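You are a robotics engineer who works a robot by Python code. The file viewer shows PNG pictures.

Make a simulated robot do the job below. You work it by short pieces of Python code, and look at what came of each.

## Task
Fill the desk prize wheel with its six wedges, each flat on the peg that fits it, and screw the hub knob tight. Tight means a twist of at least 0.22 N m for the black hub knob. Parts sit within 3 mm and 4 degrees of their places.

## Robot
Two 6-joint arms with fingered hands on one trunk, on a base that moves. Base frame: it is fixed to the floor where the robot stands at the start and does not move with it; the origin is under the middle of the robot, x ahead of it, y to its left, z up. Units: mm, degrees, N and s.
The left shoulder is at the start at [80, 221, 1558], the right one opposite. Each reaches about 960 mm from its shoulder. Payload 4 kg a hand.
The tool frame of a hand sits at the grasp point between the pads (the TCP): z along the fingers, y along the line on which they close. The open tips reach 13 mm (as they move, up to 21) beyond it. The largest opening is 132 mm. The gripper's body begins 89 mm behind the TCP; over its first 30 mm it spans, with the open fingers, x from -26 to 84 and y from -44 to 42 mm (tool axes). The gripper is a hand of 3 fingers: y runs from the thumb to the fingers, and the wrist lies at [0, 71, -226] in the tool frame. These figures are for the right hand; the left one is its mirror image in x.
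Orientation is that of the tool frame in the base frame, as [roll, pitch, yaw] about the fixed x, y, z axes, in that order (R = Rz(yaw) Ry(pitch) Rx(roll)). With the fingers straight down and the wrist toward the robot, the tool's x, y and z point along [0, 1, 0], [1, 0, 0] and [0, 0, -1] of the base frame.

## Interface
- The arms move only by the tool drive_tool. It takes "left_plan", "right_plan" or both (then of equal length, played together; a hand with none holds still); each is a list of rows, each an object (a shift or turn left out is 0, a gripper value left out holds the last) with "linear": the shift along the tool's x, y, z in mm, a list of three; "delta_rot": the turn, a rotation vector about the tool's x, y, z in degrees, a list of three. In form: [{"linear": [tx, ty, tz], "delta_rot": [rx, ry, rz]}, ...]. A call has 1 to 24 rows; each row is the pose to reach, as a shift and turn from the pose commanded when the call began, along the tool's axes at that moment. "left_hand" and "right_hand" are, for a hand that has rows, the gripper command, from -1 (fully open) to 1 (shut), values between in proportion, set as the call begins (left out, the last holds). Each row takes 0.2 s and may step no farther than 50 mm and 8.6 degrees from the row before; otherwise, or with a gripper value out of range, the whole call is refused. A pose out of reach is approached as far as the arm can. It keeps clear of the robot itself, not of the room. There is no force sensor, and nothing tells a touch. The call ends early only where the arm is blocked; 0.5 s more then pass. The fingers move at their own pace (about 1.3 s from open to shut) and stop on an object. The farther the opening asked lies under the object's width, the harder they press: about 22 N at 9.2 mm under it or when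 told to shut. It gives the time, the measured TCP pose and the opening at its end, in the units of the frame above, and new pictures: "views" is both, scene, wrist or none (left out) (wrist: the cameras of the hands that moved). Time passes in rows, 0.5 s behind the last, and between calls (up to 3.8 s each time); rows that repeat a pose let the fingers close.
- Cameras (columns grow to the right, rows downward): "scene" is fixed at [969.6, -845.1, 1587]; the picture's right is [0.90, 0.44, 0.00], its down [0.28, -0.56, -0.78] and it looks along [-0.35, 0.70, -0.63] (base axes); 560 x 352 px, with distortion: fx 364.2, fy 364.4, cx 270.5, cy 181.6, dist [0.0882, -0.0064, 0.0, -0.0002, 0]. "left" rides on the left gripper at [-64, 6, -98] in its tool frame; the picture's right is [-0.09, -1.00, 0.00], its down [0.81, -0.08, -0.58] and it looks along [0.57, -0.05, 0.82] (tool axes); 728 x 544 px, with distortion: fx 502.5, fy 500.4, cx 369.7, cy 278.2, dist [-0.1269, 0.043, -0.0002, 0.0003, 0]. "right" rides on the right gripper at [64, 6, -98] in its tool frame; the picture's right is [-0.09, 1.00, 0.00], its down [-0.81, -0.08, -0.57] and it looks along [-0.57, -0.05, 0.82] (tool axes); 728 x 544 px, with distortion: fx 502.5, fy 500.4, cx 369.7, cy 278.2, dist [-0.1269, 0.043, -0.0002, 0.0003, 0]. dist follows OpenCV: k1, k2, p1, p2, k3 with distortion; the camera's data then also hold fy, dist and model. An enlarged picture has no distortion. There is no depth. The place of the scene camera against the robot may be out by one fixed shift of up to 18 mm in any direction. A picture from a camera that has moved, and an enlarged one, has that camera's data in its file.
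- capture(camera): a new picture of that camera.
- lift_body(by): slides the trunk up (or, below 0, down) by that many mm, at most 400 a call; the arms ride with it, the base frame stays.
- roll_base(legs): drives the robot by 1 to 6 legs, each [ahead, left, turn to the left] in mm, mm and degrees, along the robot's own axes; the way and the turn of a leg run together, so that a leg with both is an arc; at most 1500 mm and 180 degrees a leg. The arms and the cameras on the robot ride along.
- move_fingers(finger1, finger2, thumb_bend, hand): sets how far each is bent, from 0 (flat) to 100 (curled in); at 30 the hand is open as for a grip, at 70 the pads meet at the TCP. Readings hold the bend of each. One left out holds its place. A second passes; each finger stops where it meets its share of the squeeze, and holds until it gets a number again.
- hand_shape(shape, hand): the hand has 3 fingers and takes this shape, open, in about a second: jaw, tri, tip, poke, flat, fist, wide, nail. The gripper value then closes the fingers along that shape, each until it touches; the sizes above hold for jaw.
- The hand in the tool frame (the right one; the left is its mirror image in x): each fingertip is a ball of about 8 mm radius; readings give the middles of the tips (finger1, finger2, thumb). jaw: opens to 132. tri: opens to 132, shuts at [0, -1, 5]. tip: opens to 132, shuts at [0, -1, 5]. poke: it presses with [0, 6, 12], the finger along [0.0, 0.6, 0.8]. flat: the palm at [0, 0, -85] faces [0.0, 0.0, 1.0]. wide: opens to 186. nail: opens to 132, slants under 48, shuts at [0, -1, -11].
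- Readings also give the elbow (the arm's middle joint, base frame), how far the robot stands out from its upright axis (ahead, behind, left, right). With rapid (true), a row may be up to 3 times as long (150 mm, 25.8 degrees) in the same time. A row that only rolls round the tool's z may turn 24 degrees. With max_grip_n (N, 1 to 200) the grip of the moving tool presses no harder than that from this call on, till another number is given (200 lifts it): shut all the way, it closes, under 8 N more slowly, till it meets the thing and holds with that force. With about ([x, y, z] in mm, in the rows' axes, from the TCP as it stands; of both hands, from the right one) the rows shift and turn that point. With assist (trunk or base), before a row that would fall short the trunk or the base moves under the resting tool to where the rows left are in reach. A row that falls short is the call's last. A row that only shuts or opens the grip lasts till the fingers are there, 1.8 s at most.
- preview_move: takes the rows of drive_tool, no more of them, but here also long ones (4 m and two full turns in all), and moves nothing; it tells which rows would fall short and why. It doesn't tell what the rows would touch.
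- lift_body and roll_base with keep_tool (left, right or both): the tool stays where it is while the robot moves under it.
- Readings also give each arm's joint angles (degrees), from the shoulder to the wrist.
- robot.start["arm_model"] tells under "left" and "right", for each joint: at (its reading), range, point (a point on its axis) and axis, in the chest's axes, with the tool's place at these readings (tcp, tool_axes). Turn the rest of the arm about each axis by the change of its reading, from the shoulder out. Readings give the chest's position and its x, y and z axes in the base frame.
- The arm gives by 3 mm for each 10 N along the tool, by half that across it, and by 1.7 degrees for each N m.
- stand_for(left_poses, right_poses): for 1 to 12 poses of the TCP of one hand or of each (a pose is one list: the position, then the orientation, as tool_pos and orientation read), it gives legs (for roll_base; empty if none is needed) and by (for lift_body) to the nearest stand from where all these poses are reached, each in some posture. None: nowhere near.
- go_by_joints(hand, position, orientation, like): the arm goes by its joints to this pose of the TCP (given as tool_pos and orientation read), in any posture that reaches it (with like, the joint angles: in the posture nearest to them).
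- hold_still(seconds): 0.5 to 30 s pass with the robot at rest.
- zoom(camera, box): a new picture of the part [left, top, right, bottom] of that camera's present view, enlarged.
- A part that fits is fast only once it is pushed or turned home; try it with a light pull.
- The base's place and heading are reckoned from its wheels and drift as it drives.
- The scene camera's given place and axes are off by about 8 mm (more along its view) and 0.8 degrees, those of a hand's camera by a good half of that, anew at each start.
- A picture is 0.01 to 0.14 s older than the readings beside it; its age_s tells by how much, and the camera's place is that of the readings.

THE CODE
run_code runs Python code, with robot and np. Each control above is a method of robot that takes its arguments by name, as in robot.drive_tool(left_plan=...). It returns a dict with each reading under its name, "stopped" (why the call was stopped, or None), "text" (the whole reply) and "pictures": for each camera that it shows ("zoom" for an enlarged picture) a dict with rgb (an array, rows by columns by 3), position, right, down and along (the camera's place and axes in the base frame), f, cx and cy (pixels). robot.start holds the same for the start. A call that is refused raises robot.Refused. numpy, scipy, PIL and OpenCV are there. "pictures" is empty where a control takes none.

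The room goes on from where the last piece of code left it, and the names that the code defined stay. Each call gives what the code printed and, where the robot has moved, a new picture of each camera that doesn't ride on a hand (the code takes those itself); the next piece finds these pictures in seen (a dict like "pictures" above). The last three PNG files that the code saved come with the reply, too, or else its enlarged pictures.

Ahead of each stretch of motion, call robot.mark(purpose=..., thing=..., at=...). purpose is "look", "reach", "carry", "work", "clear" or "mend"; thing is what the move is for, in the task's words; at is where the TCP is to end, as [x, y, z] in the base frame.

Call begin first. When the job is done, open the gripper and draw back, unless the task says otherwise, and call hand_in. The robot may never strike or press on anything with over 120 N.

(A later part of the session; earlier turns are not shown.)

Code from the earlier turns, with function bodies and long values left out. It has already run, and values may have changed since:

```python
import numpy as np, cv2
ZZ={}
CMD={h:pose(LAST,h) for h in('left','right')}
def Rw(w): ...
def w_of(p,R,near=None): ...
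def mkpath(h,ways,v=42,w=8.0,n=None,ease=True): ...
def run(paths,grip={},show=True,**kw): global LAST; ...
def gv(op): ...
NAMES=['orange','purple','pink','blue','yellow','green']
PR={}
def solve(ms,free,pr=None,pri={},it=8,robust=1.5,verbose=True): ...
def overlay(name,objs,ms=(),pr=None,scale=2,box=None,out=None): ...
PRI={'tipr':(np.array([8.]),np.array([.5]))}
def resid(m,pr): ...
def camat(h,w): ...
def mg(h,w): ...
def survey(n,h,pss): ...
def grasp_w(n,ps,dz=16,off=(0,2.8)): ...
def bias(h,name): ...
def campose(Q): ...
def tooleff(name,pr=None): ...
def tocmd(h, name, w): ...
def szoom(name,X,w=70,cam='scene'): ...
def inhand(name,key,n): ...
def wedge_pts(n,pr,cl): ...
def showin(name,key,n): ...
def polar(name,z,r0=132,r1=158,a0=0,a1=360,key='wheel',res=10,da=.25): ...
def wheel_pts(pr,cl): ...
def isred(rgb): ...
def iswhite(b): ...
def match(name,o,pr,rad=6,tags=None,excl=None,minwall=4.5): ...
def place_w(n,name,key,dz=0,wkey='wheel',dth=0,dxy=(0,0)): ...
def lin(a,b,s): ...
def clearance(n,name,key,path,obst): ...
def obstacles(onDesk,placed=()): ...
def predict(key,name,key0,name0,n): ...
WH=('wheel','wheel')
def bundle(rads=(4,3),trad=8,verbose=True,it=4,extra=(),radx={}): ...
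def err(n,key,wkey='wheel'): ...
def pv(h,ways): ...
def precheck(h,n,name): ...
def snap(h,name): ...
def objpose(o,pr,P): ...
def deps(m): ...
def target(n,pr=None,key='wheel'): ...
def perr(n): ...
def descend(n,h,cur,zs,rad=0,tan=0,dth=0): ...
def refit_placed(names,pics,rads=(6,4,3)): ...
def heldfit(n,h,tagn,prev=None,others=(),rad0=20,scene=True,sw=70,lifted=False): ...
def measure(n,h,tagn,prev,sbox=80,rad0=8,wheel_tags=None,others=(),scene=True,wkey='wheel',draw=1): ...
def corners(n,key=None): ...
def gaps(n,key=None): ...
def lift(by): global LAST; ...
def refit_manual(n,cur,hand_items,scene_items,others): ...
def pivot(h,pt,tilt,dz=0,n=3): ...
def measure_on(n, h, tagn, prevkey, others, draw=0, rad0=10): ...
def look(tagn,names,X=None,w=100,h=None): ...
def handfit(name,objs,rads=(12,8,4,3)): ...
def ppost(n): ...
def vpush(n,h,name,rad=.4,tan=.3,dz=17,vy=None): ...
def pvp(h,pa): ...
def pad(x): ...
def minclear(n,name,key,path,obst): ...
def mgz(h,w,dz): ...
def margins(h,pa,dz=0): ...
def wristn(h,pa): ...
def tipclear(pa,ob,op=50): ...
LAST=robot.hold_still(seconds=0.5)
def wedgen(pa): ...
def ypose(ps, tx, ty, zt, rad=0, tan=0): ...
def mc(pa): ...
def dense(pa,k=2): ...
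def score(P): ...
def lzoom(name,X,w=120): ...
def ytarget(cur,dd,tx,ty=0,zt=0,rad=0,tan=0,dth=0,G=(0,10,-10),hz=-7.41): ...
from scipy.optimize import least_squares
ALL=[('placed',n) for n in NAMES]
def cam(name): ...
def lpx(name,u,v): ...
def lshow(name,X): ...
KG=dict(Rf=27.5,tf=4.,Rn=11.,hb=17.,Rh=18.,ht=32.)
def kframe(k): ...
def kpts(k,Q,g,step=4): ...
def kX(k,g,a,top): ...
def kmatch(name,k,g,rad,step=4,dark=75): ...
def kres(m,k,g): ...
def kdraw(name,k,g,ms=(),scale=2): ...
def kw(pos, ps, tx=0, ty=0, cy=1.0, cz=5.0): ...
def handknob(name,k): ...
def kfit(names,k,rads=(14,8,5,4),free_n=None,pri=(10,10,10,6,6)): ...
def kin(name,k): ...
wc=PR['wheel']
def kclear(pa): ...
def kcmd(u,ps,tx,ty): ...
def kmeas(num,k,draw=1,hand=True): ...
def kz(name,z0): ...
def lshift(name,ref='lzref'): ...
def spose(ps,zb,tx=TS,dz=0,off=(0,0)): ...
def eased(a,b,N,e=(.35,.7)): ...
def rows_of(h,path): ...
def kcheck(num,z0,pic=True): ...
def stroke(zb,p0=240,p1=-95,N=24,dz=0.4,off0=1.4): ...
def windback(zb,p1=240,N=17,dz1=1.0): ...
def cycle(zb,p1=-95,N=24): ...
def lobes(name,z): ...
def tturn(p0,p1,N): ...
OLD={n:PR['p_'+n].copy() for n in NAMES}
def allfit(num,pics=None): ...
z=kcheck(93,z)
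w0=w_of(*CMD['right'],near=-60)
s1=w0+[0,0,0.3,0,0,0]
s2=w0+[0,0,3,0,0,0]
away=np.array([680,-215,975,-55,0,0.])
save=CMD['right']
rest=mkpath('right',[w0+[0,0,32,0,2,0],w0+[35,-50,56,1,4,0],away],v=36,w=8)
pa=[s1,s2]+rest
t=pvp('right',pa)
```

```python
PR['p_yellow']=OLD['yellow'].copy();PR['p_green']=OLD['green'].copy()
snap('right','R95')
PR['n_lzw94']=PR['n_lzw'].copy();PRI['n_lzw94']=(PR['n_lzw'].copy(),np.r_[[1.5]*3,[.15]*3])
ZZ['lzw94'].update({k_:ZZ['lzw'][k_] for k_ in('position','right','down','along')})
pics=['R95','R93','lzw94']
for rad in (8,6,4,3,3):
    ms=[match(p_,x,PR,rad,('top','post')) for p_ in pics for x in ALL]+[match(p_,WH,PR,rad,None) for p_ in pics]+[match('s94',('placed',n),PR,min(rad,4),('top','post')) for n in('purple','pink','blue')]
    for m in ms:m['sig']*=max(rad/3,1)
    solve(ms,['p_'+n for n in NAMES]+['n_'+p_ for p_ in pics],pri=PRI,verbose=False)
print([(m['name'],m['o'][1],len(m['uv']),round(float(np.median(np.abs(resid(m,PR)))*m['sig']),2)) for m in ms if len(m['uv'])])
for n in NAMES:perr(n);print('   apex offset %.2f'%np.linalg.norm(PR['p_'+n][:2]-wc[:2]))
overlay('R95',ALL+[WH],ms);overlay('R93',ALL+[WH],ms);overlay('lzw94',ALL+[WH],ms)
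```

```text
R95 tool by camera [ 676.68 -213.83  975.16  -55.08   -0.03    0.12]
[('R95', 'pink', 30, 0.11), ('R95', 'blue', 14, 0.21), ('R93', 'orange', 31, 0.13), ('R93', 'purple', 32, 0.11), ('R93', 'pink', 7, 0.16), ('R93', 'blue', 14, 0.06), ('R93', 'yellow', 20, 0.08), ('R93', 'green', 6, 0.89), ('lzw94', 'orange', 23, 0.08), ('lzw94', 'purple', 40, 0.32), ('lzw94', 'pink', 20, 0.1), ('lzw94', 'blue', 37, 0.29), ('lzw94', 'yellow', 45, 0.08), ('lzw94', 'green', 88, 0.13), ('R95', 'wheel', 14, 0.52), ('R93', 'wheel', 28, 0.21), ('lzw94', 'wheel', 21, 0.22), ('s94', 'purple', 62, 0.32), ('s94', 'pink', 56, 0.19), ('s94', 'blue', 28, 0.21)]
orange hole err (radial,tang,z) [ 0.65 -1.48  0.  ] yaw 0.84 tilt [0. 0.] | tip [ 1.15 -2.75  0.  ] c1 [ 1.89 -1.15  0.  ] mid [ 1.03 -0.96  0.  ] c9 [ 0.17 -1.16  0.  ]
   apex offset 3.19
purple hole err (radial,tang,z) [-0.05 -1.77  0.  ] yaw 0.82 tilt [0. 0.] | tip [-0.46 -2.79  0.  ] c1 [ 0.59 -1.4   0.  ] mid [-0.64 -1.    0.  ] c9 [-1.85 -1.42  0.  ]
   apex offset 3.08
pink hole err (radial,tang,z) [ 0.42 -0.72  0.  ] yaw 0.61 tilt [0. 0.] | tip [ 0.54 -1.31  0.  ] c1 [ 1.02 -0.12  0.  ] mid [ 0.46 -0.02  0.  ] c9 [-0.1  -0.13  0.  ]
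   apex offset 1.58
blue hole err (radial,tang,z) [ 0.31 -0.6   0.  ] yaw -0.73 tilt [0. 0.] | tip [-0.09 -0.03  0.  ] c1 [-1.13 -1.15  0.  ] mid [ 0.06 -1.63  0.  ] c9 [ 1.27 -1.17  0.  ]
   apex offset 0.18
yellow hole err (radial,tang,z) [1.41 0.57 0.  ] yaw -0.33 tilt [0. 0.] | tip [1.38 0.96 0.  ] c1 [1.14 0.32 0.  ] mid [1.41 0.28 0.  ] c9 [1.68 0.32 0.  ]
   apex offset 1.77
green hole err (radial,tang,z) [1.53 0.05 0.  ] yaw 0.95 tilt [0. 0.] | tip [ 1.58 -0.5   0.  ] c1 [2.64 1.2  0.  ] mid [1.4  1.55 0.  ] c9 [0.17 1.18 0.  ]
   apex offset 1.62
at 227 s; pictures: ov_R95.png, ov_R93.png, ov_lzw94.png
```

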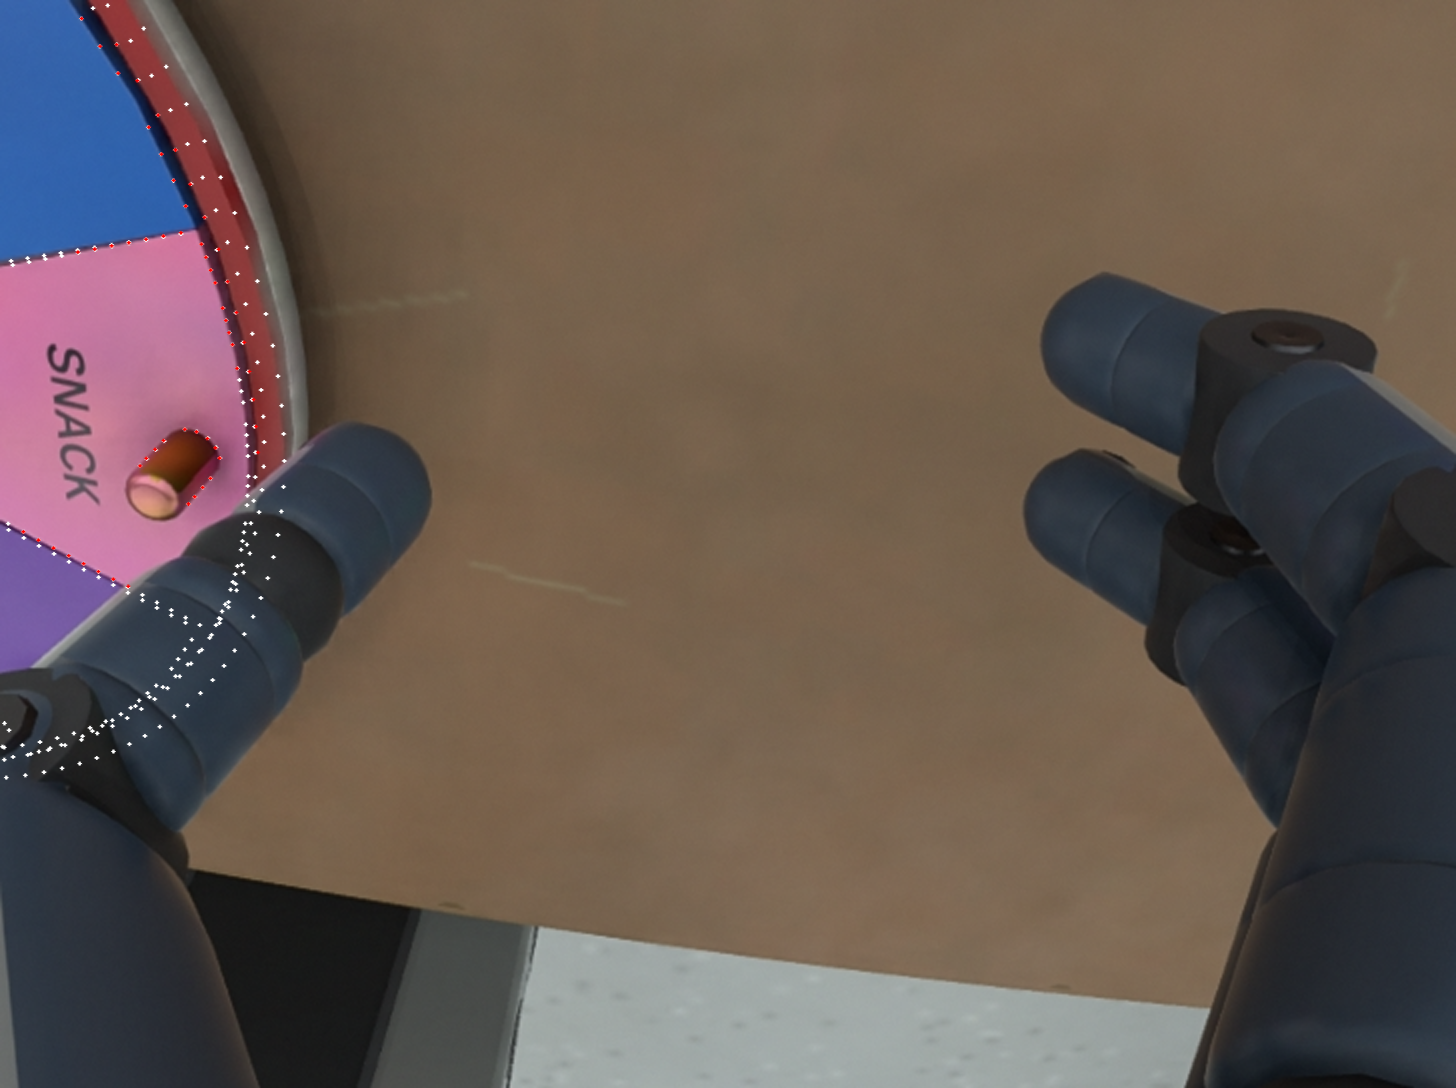

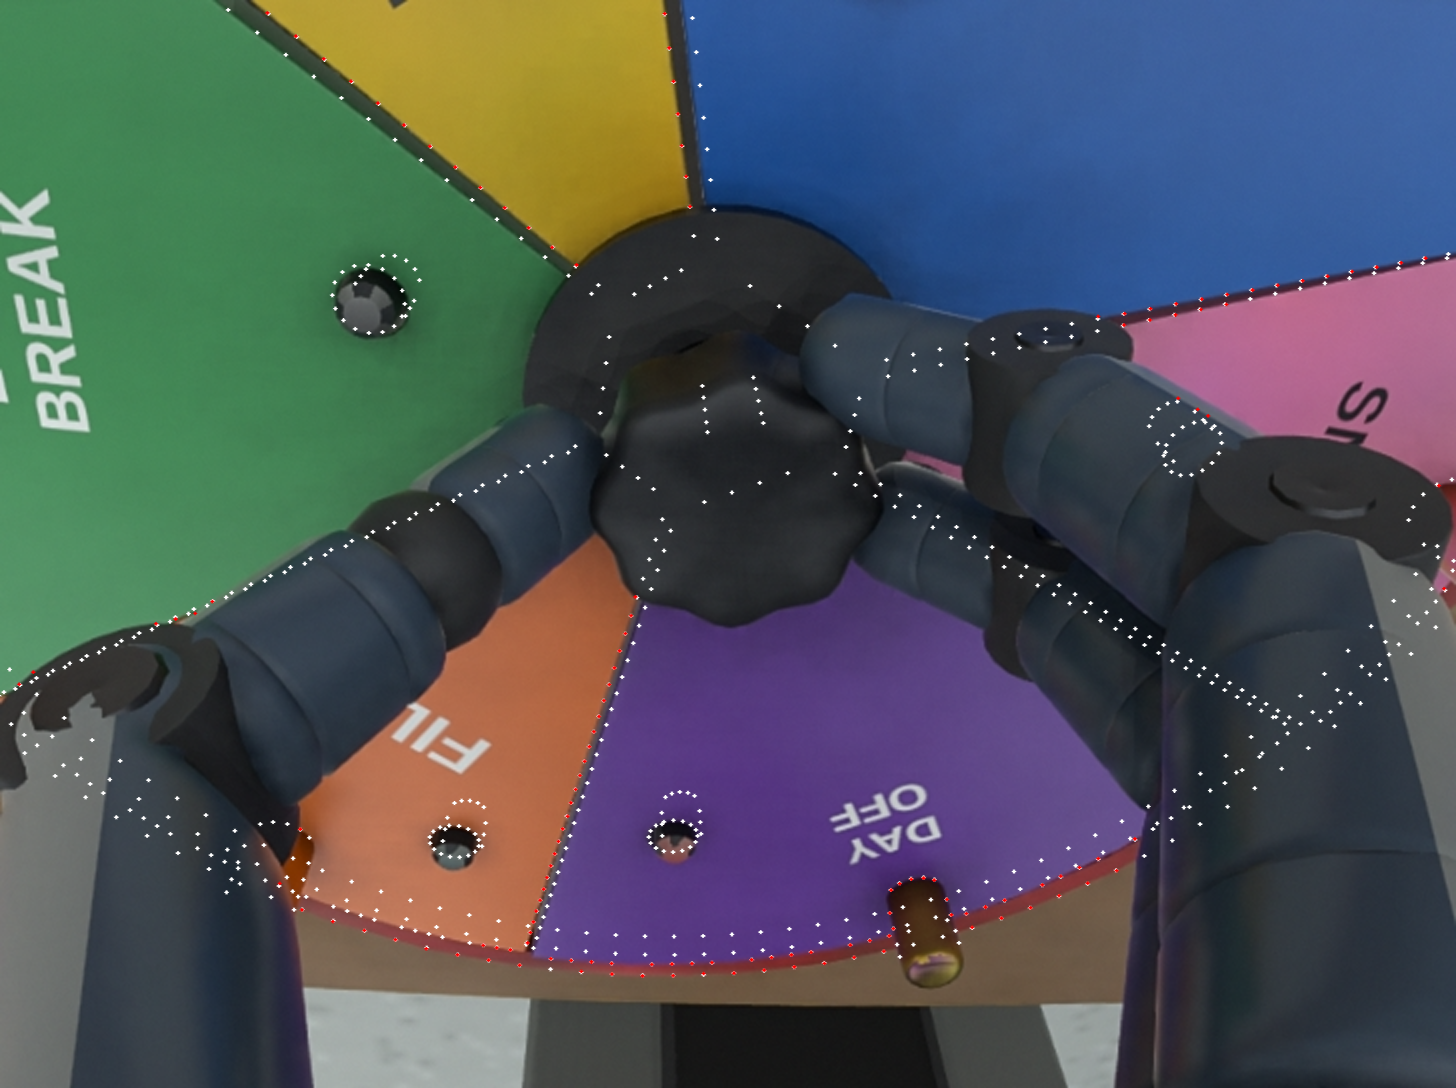

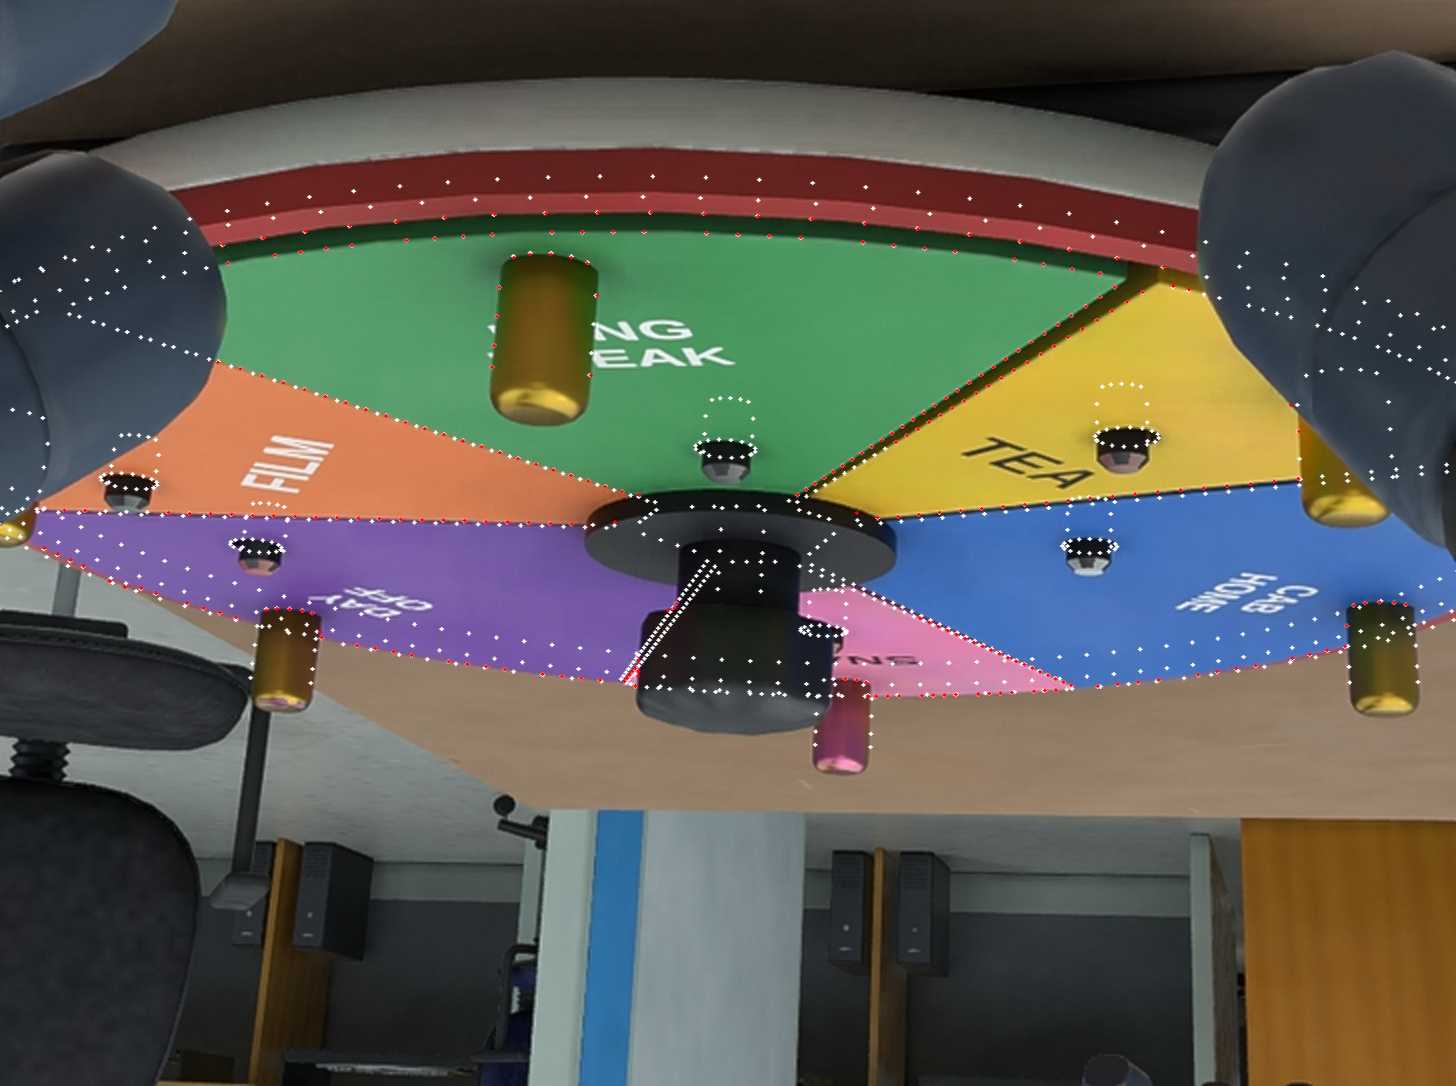

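```python
kk=np.r_[wc[:2],888.15,0,0];pics=['R92','R93']
keys=['p_'+n for n in NAMES]+['n_'+p_ for p_ in pics];P0={k_:PR[k_].copy() for k_ in keys}
def setp(x):
    i=0
    for k_ in keys:PR[k_]=x[i:i+len(PR[k_])].copy();i+=len(PR[k_])
for rad in (6,4,3,3):
    ms=[match(p_,x,PR,rad,('top','post')) for p_ in pics for x in ALL]+[match(p_,WH,PR,rad,('rim',)) for p_ in pics]
    mk=[kmatch(p_,kk,KG,rad+1,step=2) for p_ in pics]
    def f(x):
        setp(x)
        pr=[(PR['p_'+n]-np.r_[wc[:2],P0['p_'+n][2]])/[4,4,2] for n in NAMES]+[PR['n_'+p_]/np.r_[[3]*3,[.5]*3] for p_ in pics]
        return np.concatenate([resid(m,PR) for m in ms]+[kres(m,kk,KG) for m in mk]+pr)
    r=least_squares(f,np.concatenate([PR[k_] for k_ in keys]),loss='cauchy',f_scale=1.5,max_nfev=12);setp(r.x)
print([(m['name'],m['o'][1],len(m['uv']),round(float(np.median(np.abs(resid(m,PR)))*m['sig']),2)) for m in ms if len(m['uv'])],[(len(m['a']),round(float(np.median(np.abs(kres(m,kk,KG)))*.35),2)) for m in mk])
for n in NAMES:perr(n);print('   apex offset %.2f'%np.linalg.norm(PR['p_'+n][:2]-wc[:2]))
for p_ in pics:
    print(w_of(*tooleff(p_)).round(2));overlay(p_,ALL+[WH],ms+mk,scale=3,box=[100,60,560,500])
```

```text
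[('R92', 'orange', 33, 0.05), ('R92', 'purple', 37, 0.11), ('R92', 'blue', 9, 0.09), ('R92', 'yellow', 15, 0.07), ('R92', 'green', 22, 0.06), ('R93', 'orange', 31, 0.1), ('R93', 'purple', 32, 0.12), ('R93', 'pink', 6, 0.18), ('R93', 'blue', 20, 0.06), ('R93', 'yellow', 20, 0.09), ('R93', 'green', 3, 2.62), ('R92', 'wheel', 26, 0.17), ('R93', 'wheel', 25, 0.13)] [(39, 0.12), (50, 0.17)]
orange hole err (radial,tang,z) [ 0.1  -0.06  0.  ] yaw 0.93 tilt [0. 0.] | tip [ 0.66 -1.46  0.  ] c1 [1.47 0.32 0.  ] mid [0.52 0.52 0.  ] c9 [-0.43  0.3   0.  ]
   apex offset 1.84
purple hole err (radial,tang,z) [ 0.62 -0.71  0.  ] yaw 1.51 tilt [0. 0.] | tip [-0.12 -2.57  0.  ] c1 [ 1.78 -0.03  0.  ] mid [-0.46  0.7   0.  ] c9 [-2.68 -0.08  0.  ]
   apex offset 3.02
pink hole err (radial,tang,z) [ 0.28 -0.65  0.  ] yaw 1.83 tilt [0. 0.] | tip [ 0.65 -2.42  0.  ] c1 [2.06 1.15 0.  ] mid [0.37 1.46 0.  ] c9 [-1.31  1.1   0.  ]
   apex offset 3.03
blue hole err (radial,tang,z) [ 0.37 -0.62  0.  ] yaw -0.54 tilt [0. 0.] | tip [ 0.08 -0.2   0.  ] c1 [-0.69 -1.03  0.  ] mid [ 0.19 -1.37  0.  ] c9 [ 1.07 -1.04  0.  ]
   apex offset 0.21
yellow hole err (radial,tang,z) [ 0.86 -0.37  0.  ] yaw -0.13 tilt [0. 0.] | tip [ 0.85 -0.21  0.  ] c1 [ 0.75 -0.48  0.  ] mid [ 0.86 -0.49  0.  ] c9 [ 0.97 -0.48  0.  ]
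   apex offset 0.88
green hole err (radial,tang,z) [-0.01  1.04  0.  ] yaw 0.99 tilt [0. 0.] | tip [0.05 0.47 0.  ] c1 [1.16 2.24 0.  ] mid [-0.14  2.6   0.  ] c9 [-1.43  2.22  0.  ]
   apex offset 0.21
[547.14  -5.14 915.88 -47.29  -4.92  -0.03]
[549.25  -4.22 916.35 -59.18  -4.69  -0.05]
at 227 s; pictures: ov_R92.png, ov_R93.png
```

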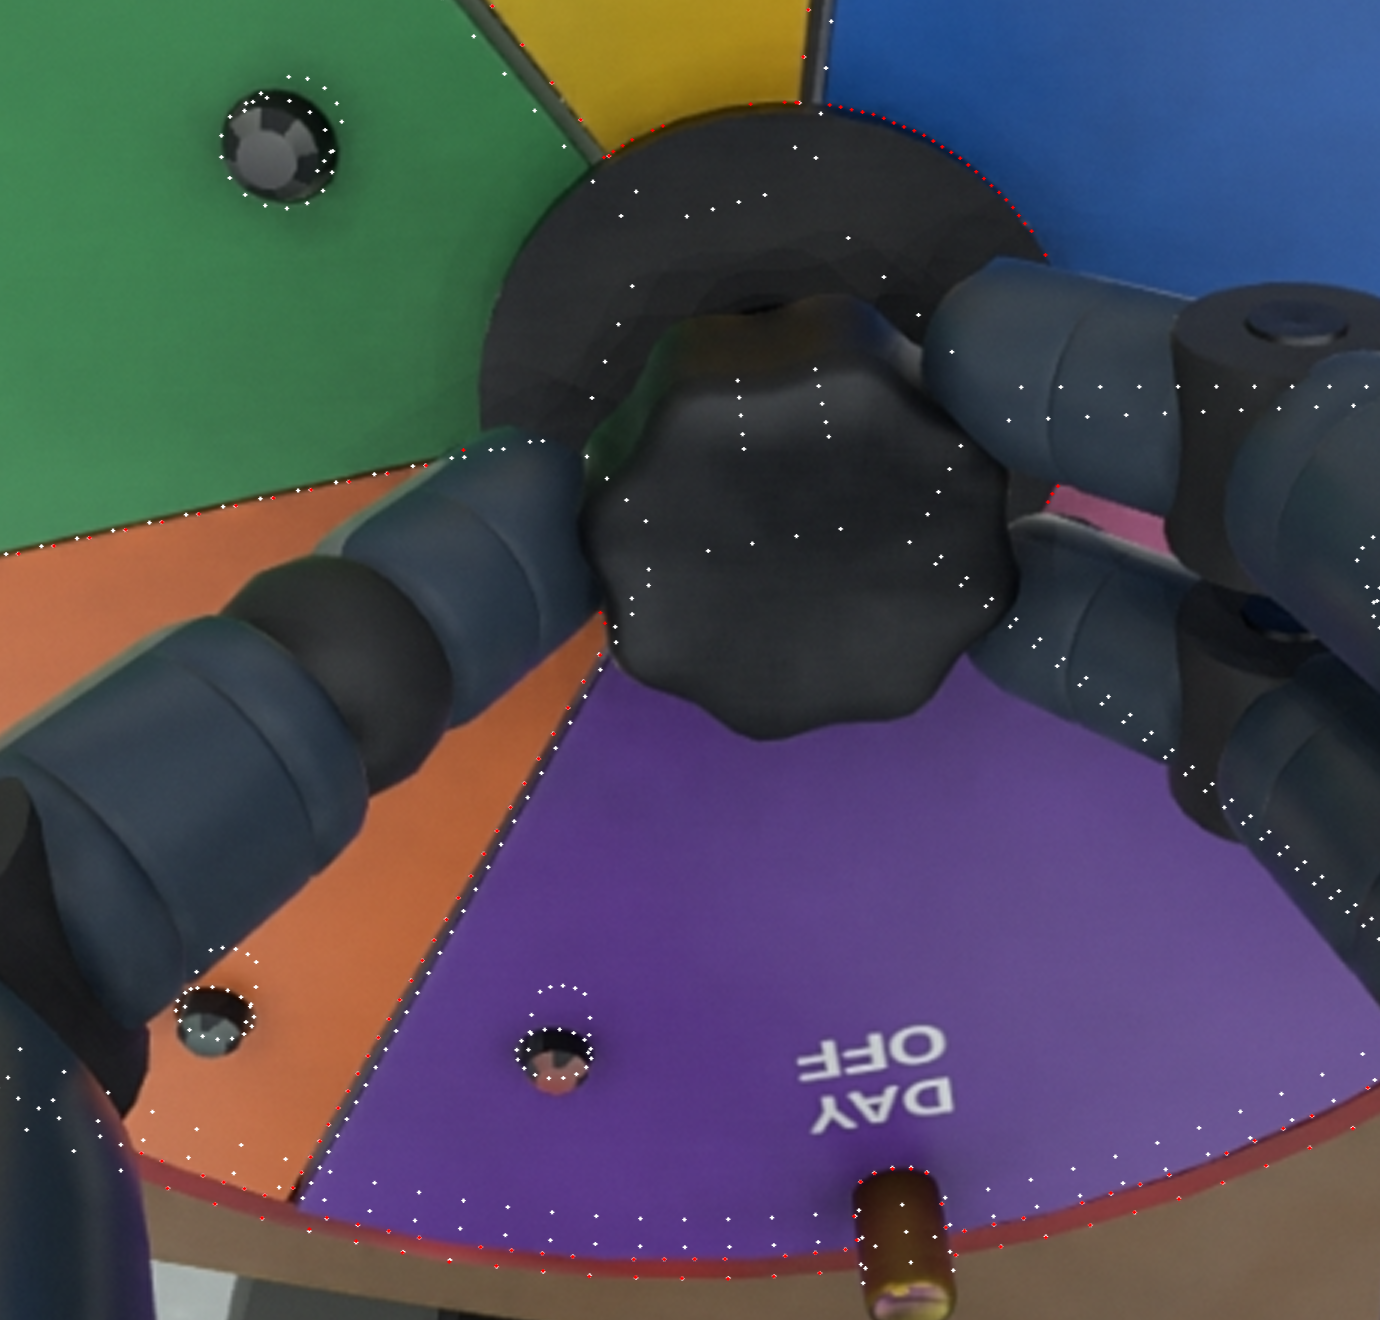

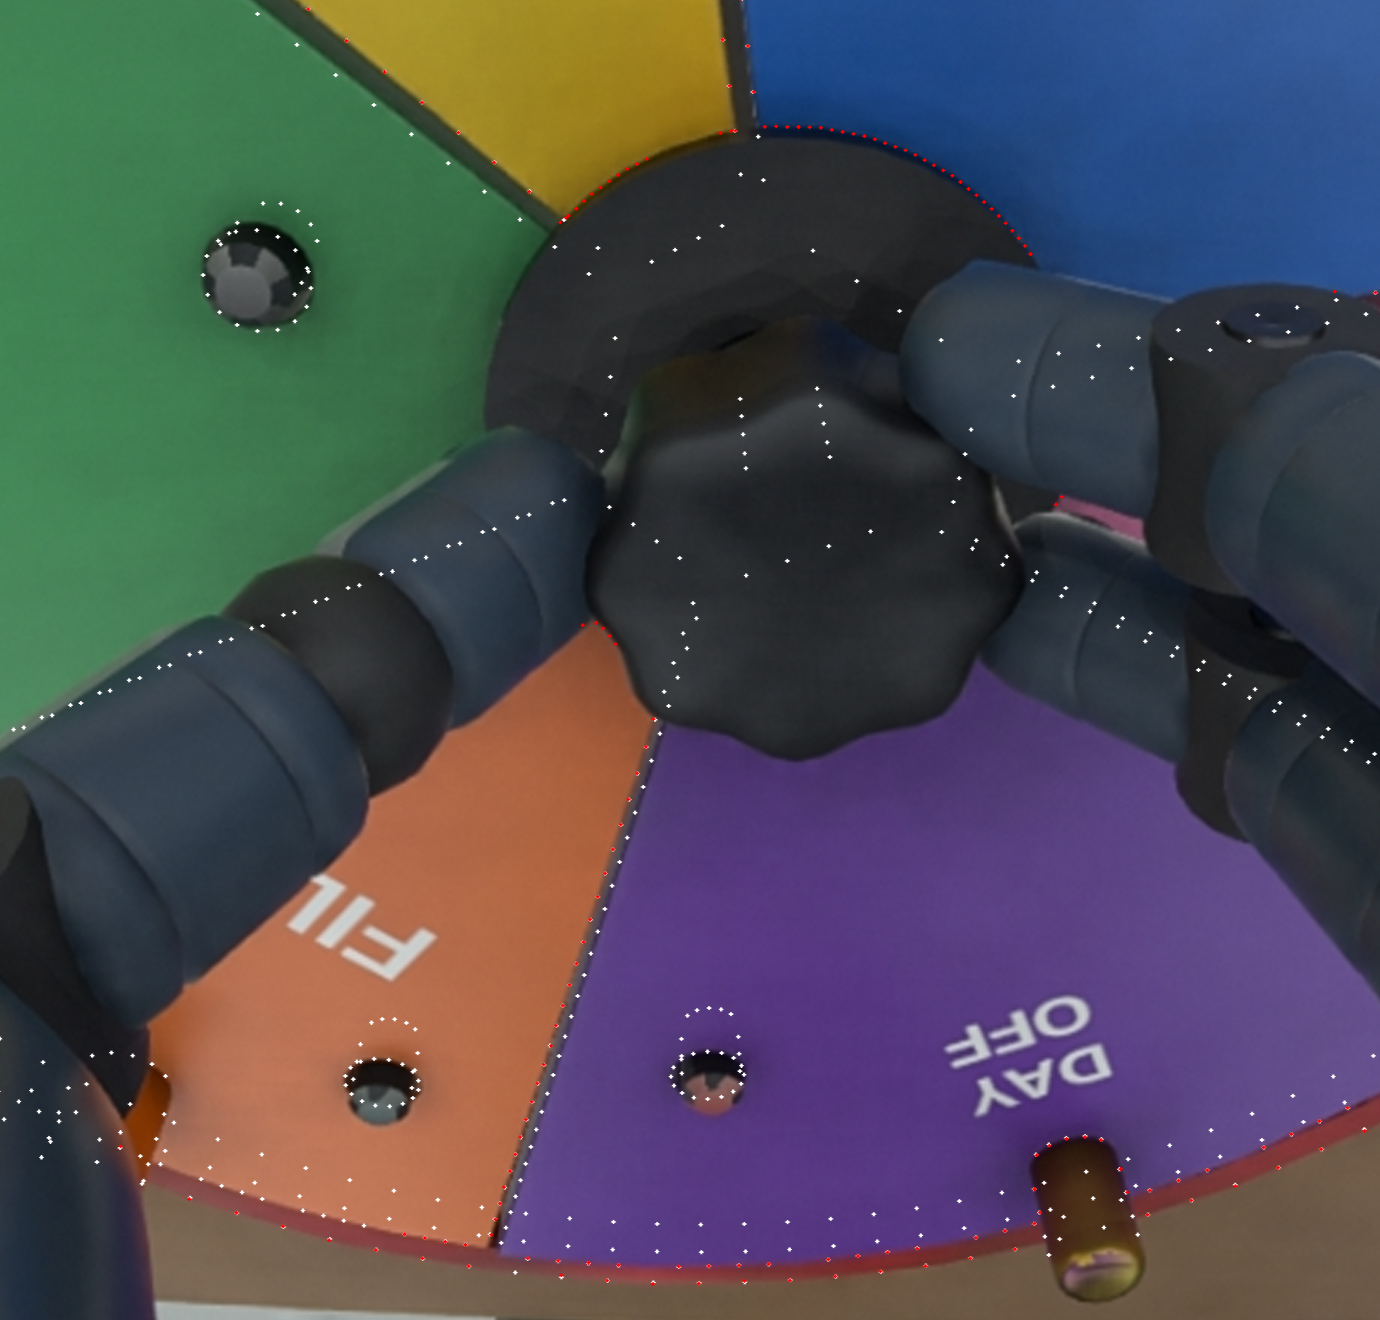

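Request:
hand_in()

```text
Handed in.
```

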